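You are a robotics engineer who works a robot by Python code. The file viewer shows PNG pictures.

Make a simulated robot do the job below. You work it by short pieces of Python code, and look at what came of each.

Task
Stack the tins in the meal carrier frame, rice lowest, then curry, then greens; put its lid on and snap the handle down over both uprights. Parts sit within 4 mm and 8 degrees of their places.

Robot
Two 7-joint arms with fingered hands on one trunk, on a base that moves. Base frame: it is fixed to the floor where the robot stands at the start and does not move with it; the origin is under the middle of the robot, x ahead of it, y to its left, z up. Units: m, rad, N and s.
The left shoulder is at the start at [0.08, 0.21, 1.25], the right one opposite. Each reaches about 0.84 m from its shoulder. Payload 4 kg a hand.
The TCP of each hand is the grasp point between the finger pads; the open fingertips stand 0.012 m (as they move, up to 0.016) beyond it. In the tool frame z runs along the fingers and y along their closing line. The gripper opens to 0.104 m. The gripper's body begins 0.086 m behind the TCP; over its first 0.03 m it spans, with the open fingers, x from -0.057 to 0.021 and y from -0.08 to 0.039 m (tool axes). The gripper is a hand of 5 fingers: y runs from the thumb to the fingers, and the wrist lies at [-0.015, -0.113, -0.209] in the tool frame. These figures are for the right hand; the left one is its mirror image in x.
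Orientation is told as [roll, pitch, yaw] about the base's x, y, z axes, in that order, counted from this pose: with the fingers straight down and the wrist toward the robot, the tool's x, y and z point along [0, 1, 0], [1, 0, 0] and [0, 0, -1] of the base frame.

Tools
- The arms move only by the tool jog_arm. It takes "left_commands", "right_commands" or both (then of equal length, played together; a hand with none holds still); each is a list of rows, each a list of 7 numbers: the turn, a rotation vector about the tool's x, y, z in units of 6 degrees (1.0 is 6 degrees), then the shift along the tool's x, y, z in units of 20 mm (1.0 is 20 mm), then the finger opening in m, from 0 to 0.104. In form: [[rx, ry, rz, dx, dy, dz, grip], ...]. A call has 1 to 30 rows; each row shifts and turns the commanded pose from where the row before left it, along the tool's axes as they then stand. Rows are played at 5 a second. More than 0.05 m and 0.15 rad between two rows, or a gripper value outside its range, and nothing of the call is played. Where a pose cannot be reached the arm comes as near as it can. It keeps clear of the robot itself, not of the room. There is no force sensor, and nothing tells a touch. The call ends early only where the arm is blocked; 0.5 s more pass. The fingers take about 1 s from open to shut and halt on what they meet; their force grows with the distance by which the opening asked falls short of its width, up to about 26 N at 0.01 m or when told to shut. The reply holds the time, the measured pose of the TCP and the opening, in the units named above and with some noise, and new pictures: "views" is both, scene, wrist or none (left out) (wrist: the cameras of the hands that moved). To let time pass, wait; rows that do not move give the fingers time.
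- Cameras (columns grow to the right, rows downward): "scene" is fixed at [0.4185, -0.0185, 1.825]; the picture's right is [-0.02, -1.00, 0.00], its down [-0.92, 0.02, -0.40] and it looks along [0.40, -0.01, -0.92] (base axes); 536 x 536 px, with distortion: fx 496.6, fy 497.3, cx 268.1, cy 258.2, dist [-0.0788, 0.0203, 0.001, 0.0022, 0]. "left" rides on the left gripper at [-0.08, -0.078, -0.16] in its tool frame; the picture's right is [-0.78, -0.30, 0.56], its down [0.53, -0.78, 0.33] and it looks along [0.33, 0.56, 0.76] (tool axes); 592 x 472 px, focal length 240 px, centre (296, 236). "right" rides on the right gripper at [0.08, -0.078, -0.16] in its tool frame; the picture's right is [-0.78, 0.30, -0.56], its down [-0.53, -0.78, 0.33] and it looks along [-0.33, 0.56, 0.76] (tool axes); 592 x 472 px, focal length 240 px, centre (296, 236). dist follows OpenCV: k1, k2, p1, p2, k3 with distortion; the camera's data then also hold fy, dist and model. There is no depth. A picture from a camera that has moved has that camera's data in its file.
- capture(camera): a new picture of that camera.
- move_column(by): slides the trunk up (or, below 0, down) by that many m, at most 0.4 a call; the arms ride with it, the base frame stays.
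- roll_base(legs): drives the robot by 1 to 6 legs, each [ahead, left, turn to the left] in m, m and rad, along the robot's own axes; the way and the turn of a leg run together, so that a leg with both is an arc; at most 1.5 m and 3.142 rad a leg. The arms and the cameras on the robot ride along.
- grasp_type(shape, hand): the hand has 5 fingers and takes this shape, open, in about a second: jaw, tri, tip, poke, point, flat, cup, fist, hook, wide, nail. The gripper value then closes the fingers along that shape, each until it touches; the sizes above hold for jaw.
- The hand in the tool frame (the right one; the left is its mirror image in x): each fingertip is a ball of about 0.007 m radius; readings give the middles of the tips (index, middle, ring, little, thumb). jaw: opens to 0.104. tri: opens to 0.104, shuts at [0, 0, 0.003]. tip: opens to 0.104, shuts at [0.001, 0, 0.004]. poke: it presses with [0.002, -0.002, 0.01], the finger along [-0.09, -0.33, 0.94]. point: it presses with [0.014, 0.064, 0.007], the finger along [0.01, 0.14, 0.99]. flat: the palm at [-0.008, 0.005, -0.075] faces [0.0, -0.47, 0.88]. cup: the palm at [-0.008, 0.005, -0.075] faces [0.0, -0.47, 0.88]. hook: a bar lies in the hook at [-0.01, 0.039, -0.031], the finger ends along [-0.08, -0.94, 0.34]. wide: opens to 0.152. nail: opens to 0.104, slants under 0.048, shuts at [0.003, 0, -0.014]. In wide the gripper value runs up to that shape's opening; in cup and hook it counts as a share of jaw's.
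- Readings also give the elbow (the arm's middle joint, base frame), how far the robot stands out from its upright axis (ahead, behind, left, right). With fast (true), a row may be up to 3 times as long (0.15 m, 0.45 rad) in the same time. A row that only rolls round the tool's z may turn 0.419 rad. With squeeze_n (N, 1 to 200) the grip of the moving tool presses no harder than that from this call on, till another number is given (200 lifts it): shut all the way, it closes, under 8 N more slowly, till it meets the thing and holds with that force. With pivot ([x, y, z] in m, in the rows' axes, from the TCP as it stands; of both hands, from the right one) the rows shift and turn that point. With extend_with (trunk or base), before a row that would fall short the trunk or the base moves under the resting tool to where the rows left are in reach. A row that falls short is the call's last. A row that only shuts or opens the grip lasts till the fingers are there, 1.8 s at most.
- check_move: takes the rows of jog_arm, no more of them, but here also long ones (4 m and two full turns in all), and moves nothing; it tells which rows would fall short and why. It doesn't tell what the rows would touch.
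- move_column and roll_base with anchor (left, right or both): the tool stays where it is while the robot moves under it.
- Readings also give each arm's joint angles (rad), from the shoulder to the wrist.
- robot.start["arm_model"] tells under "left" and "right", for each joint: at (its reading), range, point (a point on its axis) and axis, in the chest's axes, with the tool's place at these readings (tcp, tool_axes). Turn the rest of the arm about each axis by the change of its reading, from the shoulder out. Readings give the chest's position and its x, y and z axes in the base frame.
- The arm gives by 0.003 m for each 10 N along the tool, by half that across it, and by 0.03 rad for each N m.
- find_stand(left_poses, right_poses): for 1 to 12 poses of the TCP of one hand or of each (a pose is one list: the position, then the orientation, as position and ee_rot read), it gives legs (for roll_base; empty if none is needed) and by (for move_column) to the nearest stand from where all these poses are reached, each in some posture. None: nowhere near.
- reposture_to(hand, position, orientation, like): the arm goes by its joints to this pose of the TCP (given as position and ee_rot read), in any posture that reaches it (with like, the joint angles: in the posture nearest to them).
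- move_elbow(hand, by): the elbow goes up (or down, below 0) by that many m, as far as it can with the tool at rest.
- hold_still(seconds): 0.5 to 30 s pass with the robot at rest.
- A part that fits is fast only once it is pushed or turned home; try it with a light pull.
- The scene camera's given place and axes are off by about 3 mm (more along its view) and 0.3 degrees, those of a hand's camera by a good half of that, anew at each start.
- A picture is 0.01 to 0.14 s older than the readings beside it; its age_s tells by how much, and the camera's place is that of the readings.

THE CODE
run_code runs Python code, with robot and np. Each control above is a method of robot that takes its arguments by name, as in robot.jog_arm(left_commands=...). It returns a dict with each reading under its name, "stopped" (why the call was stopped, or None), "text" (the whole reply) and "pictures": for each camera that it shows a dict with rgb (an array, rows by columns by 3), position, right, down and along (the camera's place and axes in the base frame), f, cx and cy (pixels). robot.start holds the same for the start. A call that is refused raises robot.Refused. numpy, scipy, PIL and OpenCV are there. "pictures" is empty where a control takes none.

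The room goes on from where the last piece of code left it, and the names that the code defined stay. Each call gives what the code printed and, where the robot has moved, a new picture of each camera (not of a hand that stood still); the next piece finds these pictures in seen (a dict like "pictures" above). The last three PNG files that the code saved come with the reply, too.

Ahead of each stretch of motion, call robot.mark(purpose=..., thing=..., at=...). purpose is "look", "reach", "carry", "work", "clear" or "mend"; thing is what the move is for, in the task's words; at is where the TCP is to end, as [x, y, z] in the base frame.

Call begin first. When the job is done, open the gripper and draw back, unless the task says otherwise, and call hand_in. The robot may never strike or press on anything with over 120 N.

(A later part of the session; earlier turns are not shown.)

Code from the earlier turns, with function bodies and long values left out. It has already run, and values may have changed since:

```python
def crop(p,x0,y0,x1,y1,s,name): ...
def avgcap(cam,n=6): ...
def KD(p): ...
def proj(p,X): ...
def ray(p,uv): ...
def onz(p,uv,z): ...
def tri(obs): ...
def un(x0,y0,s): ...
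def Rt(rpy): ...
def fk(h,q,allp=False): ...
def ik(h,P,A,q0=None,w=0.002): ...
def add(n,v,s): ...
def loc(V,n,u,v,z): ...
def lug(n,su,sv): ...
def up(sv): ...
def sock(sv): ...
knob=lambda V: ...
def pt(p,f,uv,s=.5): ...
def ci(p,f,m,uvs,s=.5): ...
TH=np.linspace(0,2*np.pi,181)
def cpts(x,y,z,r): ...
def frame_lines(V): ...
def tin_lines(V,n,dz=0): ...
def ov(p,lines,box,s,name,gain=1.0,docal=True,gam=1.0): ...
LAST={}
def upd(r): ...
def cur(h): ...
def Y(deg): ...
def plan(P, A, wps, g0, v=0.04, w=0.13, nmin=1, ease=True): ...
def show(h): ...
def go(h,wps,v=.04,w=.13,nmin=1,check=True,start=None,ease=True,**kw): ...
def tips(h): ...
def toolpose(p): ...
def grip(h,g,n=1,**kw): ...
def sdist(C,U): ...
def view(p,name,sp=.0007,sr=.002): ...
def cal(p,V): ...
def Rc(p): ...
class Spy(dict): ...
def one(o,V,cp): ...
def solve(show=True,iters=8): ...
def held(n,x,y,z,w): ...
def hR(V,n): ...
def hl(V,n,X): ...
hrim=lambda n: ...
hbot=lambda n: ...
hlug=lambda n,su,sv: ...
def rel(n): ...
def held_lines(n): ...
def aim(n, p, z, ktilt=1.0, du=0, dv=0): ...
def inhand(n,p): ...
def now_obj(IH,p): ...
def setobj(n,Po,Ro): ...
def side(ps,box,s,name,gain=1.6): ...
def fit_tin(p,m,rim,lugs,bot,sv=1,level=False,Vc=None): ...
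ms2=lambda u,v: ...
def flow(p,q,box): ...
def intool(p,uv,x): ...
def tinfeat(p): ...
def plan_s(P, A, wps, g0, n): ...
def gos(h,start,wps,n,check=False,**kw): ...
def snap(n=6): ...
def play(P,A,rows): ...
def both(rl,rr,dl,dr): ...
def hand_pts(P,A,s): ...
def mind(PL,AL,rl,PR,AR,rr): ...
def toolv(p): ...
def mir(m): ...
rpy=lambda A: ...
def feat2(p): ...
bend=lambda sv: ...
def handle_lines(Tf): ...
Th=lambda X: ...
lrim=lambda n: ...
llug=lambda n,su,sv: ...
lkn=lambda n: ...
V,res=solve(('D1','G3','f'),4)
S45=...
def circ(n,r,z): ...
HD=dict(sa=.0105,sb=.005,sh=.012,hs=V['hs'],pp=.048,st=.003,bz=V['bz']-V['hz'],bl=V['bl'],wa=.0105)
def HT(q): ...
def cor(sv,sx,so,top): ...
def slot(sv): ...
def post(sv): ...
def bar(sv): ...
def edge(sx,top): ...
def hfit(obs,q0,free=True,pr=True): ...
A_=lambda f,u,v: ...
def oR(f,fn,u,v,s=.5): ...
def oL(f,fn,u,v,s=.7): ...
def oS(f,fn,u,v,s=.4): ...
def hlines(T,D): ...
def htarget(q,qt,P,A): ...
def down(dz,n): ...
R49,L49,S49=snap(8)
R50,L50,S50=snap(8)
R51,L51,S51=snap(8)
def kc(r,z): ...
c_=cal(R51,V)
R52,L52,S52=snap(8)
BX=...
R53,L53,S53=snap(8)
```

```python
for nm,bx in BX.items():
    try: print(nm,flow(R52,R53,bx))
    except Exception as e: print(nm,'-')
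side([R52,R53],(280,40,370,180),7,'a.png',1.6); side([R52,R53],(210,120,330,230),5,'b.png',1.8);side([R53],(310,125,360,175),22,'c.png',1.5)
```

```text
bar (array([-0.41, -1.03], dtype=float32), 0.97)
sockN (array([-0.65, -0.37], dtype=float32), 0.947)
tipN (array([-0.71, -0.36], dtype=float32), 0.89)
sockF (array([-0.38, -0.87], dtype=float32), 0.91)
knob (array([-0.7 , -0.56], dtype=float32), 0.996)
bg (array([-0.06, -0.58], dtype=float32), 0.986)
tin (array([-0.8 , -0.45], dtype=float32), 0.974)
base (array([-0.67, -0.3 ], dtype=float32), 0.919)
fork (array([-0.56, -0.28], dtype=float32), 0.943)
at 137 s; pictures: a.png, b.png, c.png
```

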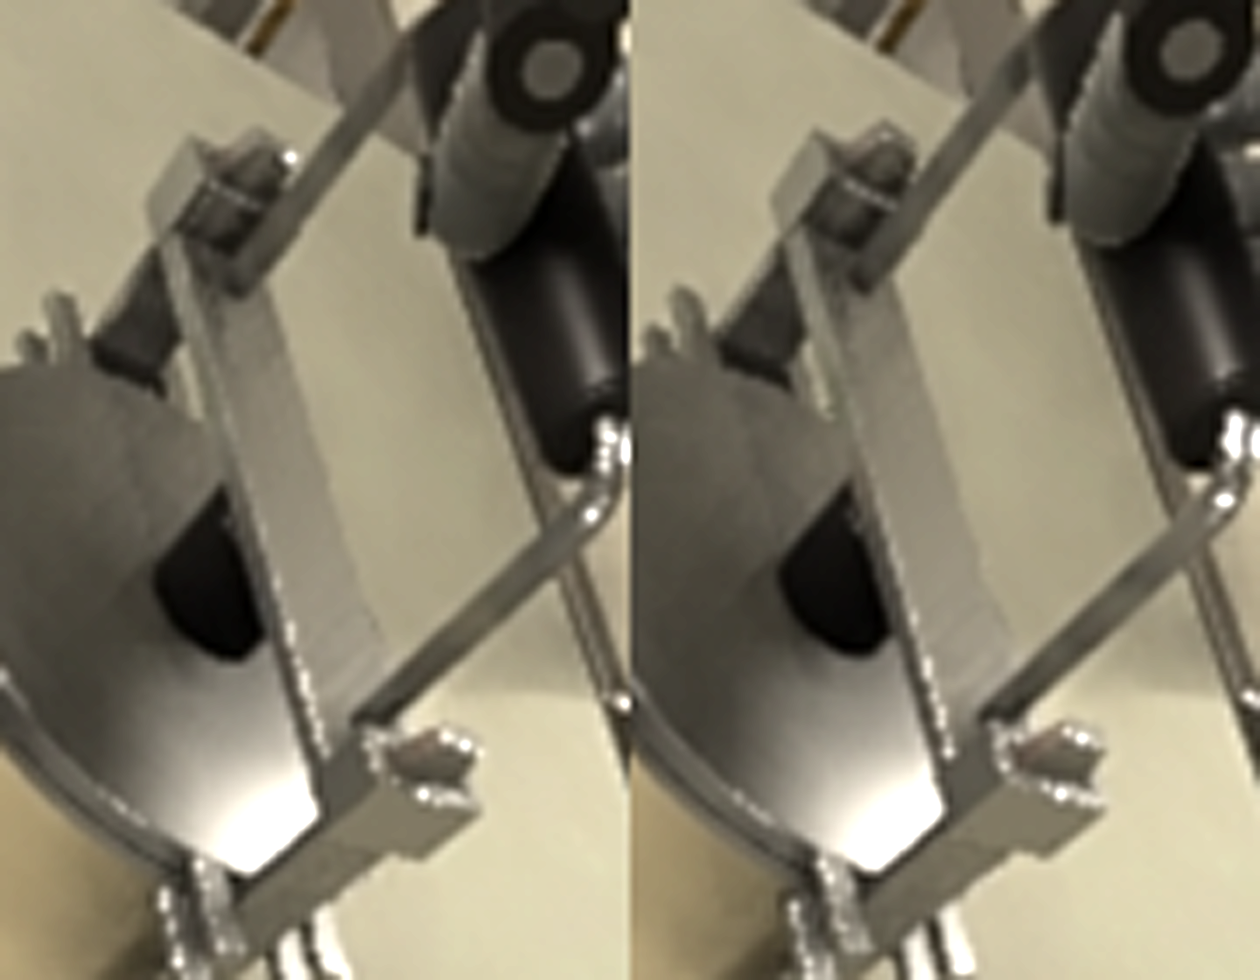

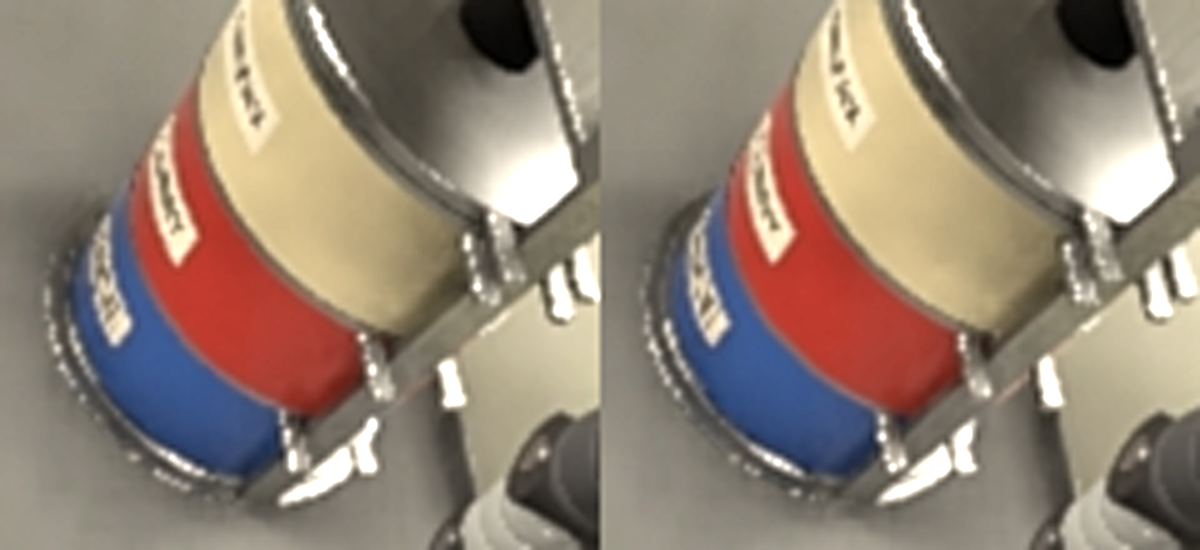

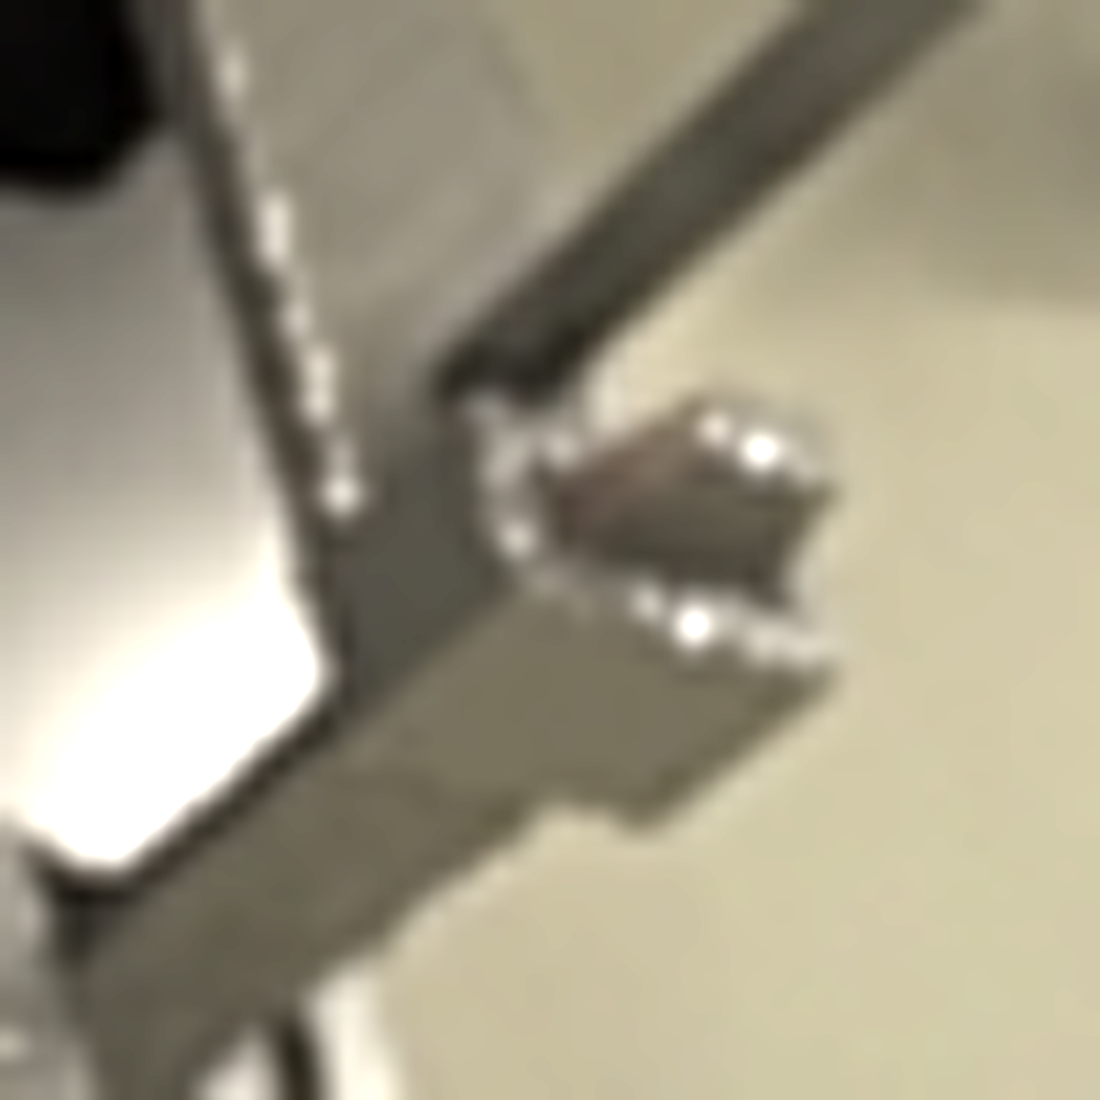

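```python
Pe=np.array([0.75,0.13,1.17])
robot.mark(purpose='clear',thing='handle',at=[float(x) for x in Pe])
grip('left',0.05,1)
P0,A0=cur('left')[:2]
r=gos('left',(P0,A0),[(P0+[0,0,0.045],A0,0.06),(np.array([0.86,-0.01,1.175]),Y(-22),0.07),(Pe,Y(-45),0.07)],14)
R54,L54,S54=snap(8)
side([R54],(205,20,395,230),6,'a.png',1.6)
side([S54],(240,130,350,260),9,'b.png',1.6)
side([L54],(0,0,592,472),2,'c.png',1.5)
```

```text
left [ 0.9116 -0.0837  1.1125] [  1.15  -0.34 -14.78] gap 0.0485 q [-0.054, 1.119, -0.777, 1.199, 0.405, -1.477, 0.534] t 138.2 stopped None
[[-0.0065, 0.0314, 0.0044], [0.0115, 0.0324, 0.0048], [0.0265, 0.0333, 0.0001], [0.0429, 0.0354, -0.0119], [0.0003, -0.0327, 0.0025]]
max step 0.0291 0.071
left [0.75   0.1301 1.1667] [ -0.29  -0.11 -44.81] gap 0.0704 q [0.796, 1.0, -0.771, 1.922, 1.173, -1.778, -0.077] t 142.2 stopped None
 err [ 0.   0.1 -3.3] [-0.28  0.12  0.19]
at 142 s; pictures: scene, left, a.png, b.png, c.png
```

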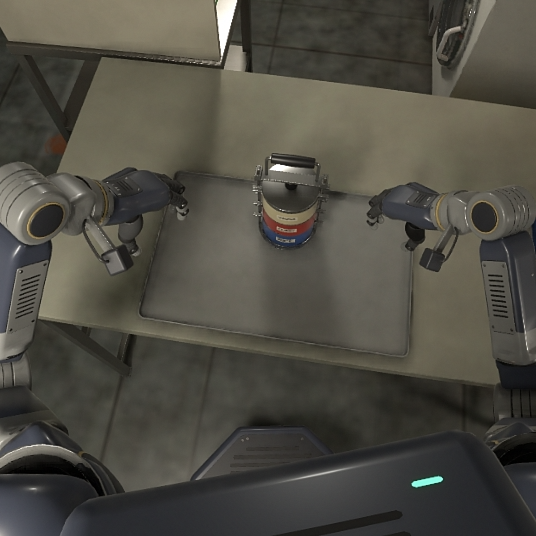

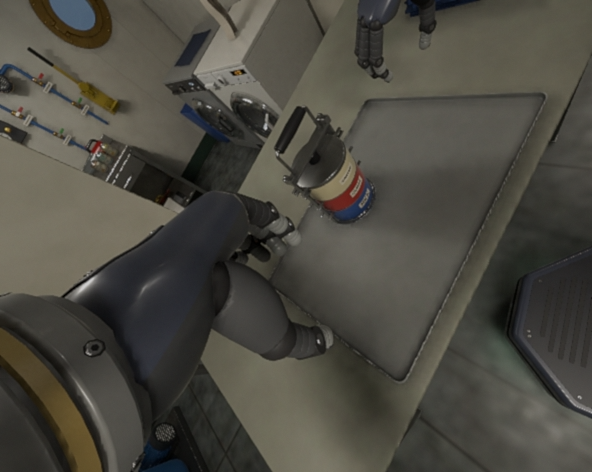

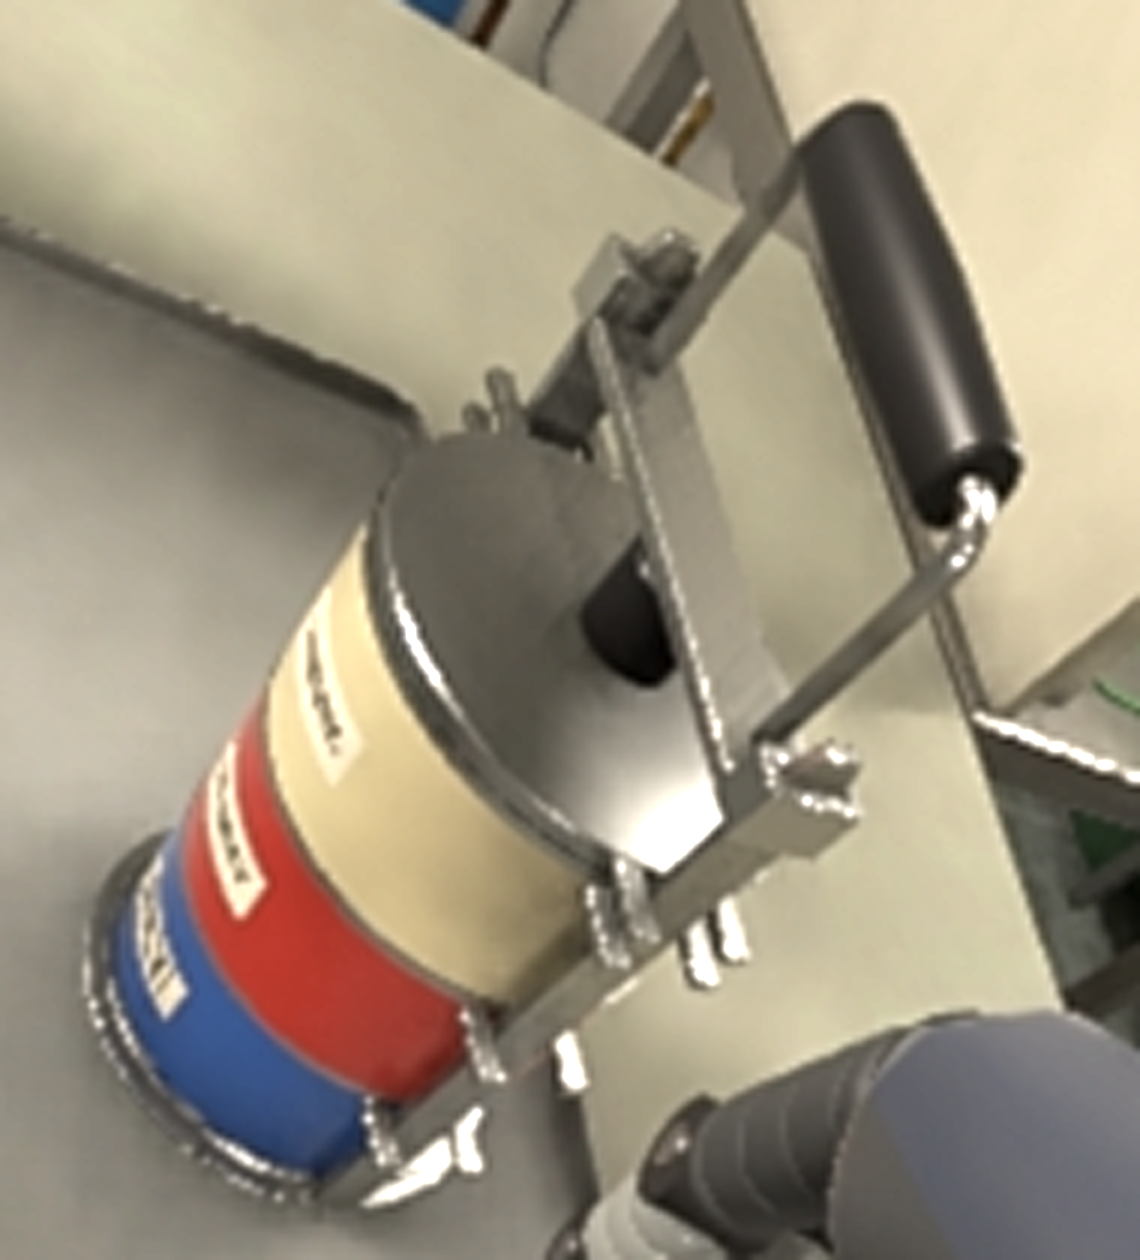

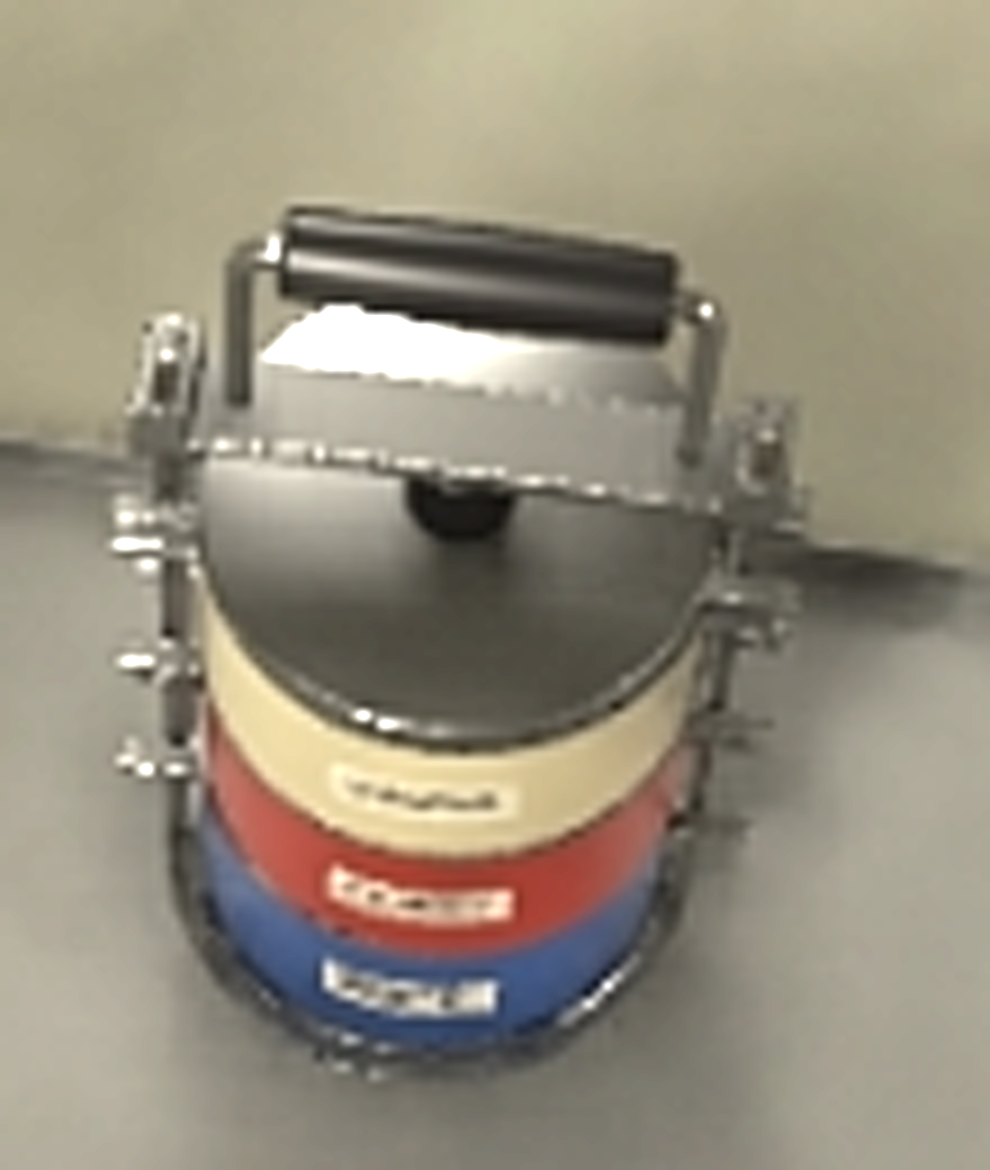

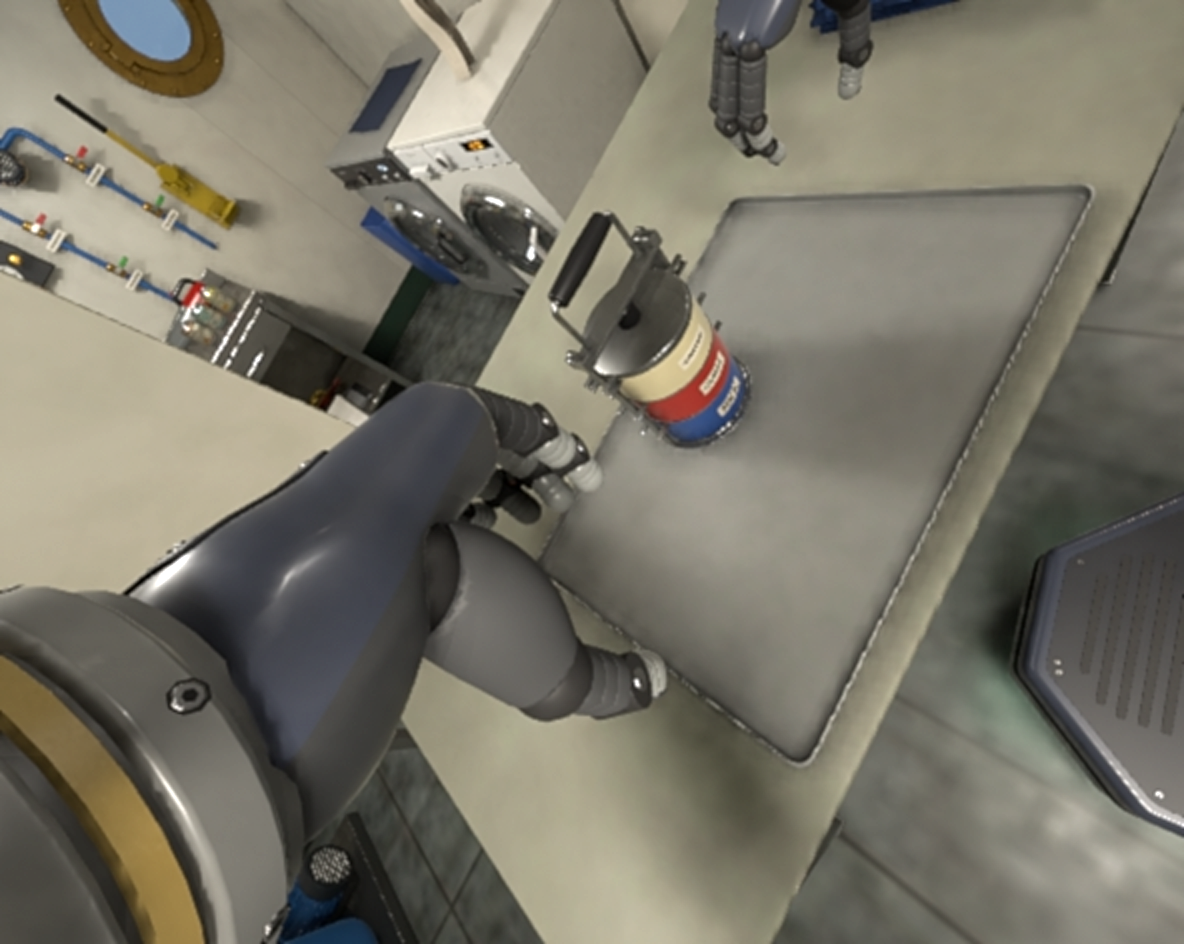

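```python
ln=hlines(HT(np.array([0,0,1.0608,0,0,0])),HD)+[kc(V['lr'],1.0226)]+frame_lines(V)
ov(R54,ln,(205,20,395,230),6,'a.png',1.6)
ov(S54,ln,(240,130,350,260),9,'b.png',1.6)
ov(L54,ln,(265,95,385,230),9,'c.png',2.0)
for nm,bx in BX.items():
    try: print(nm,flow(R53,R54,bx))
    except Exception as e: print(nm,'-')
print('scene, tins before/after handle',flow(S45,S54,(268,208,315,248)))
```

```text
bar (array([0.64, 0.94], dtype=float32), 0.938)
sockN (array([0.22, 0.78], dtype=float32), 0.92)
tipN (array([0.24, 1.04], dtype=float32), 0.923)
sockF (array([0.68, 0.5 ], dtype=float32), 0.984)
knob (array([0.28, 0.77], dtype=float32), 0.969)
bg (array([0.26, 0.08], dtype=float32), 0.976)
tin (array([0.2 , 0.25], dtype=float32), 0.979)
base (array([0.21, 0.34], dtype=float32), 0.902)
fork (array([0.4 , 0.66], dtype=float32), 0.934)
scene, tins before/after handle (array([-0.04, -0.11], dtype=float32), 0.974)
at 142 s; pictures: a.png, b.png, c.png
```

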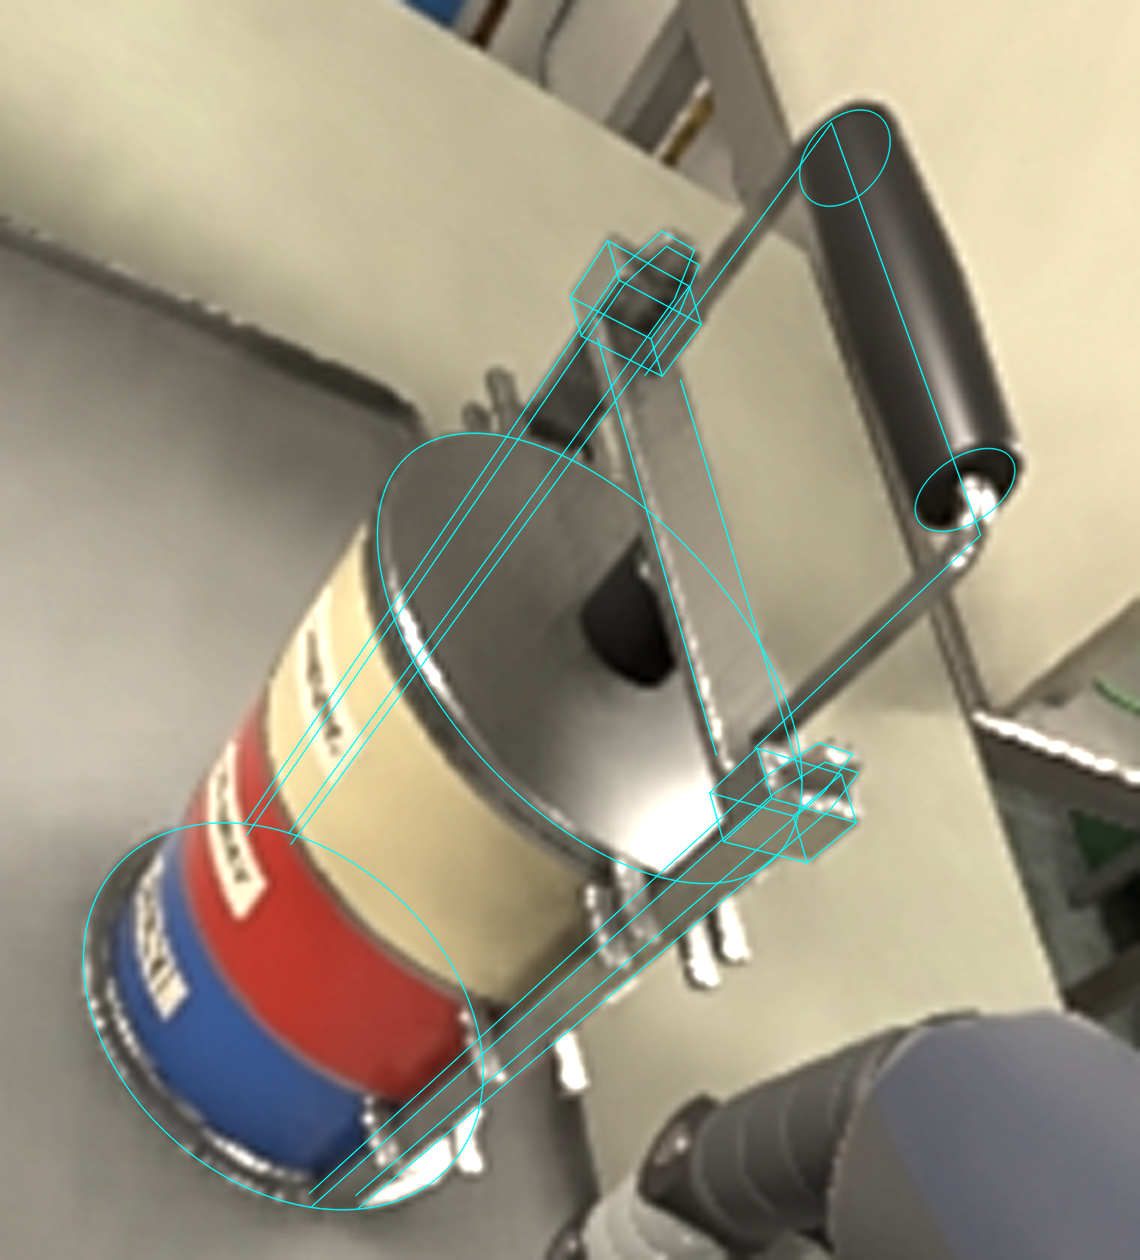

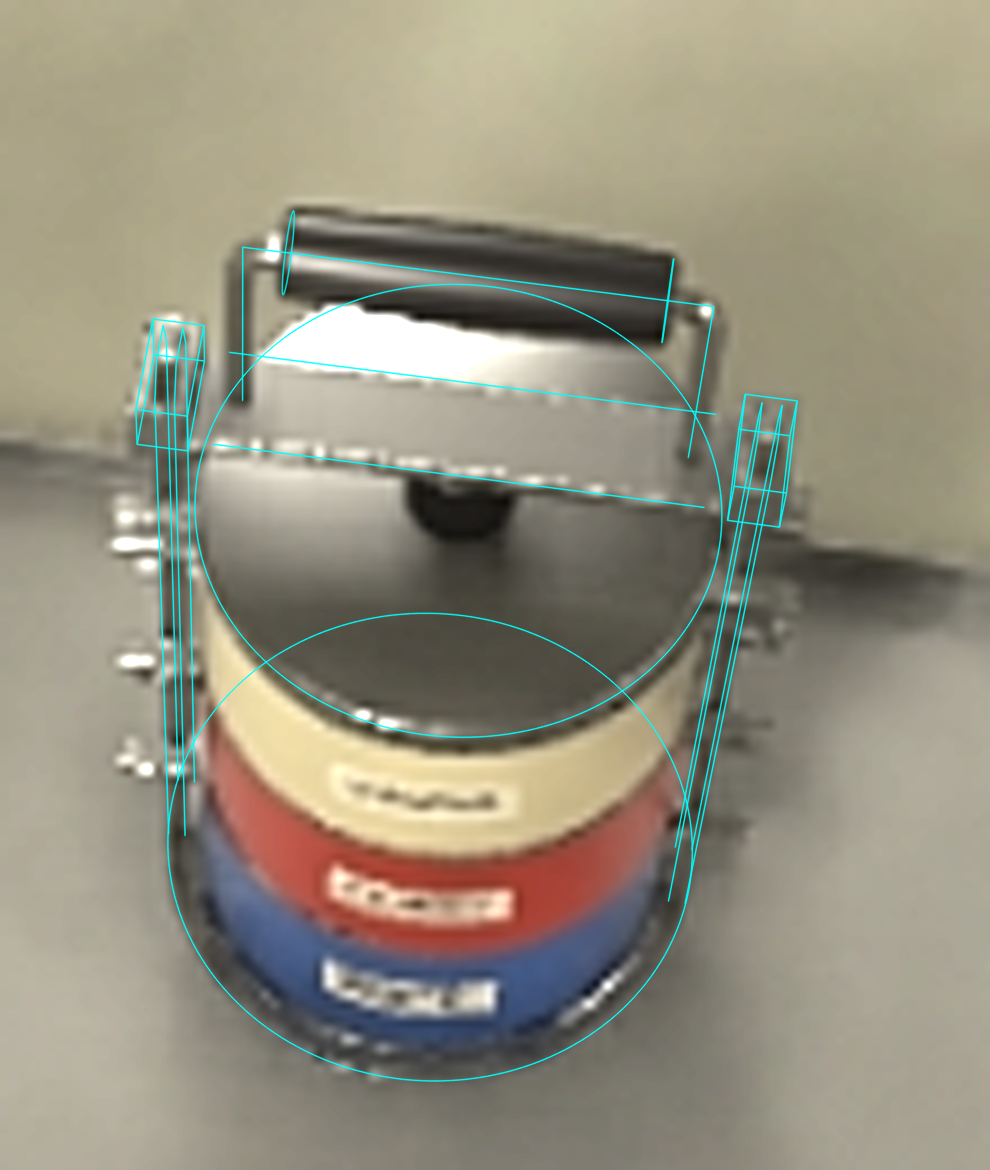

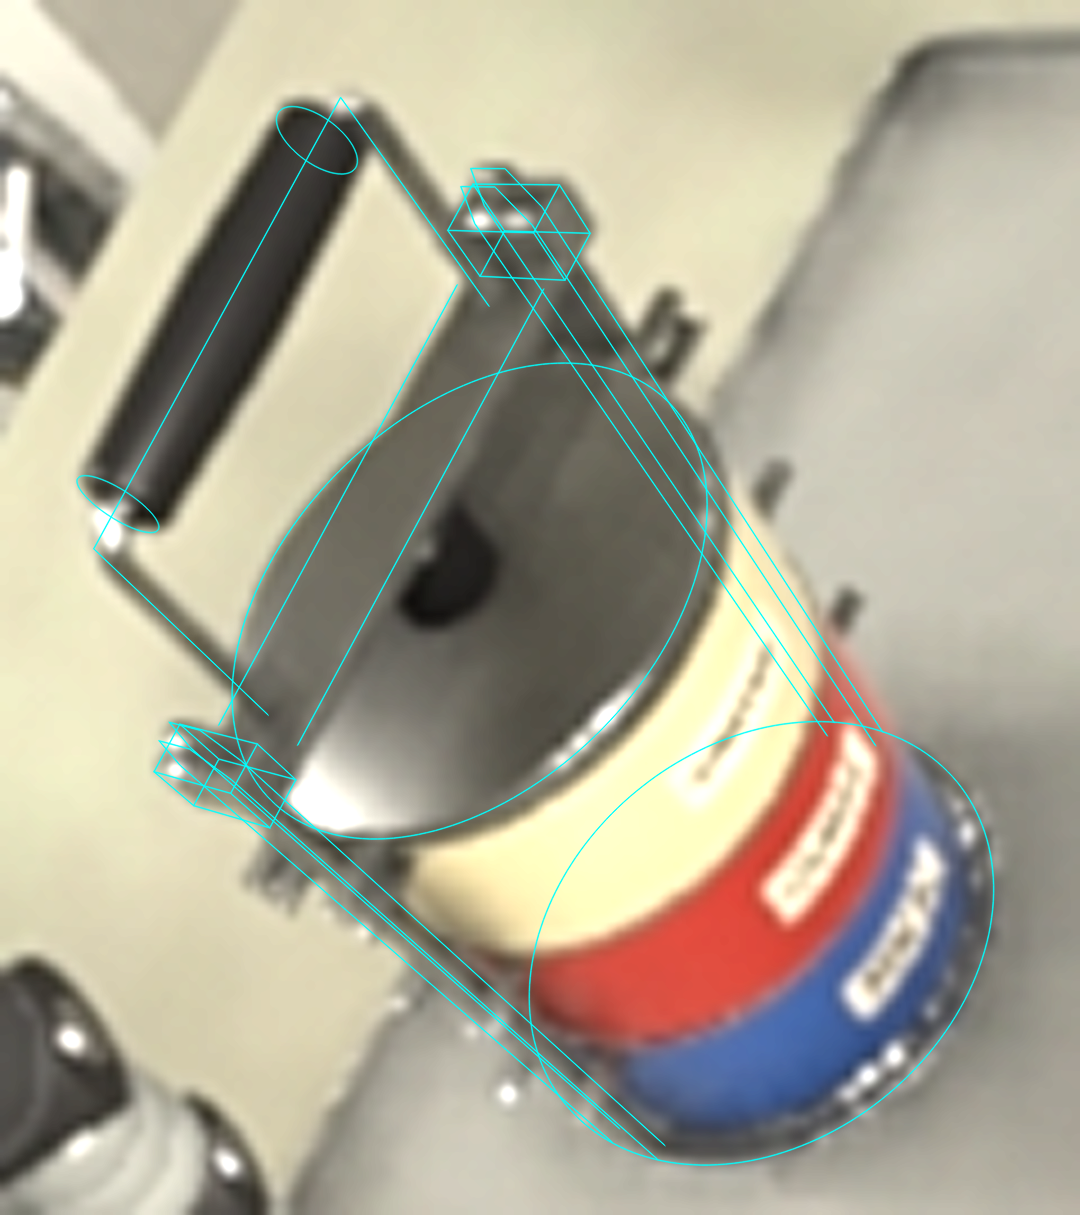

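Request:
hand_in()

```text
Handed in.
```

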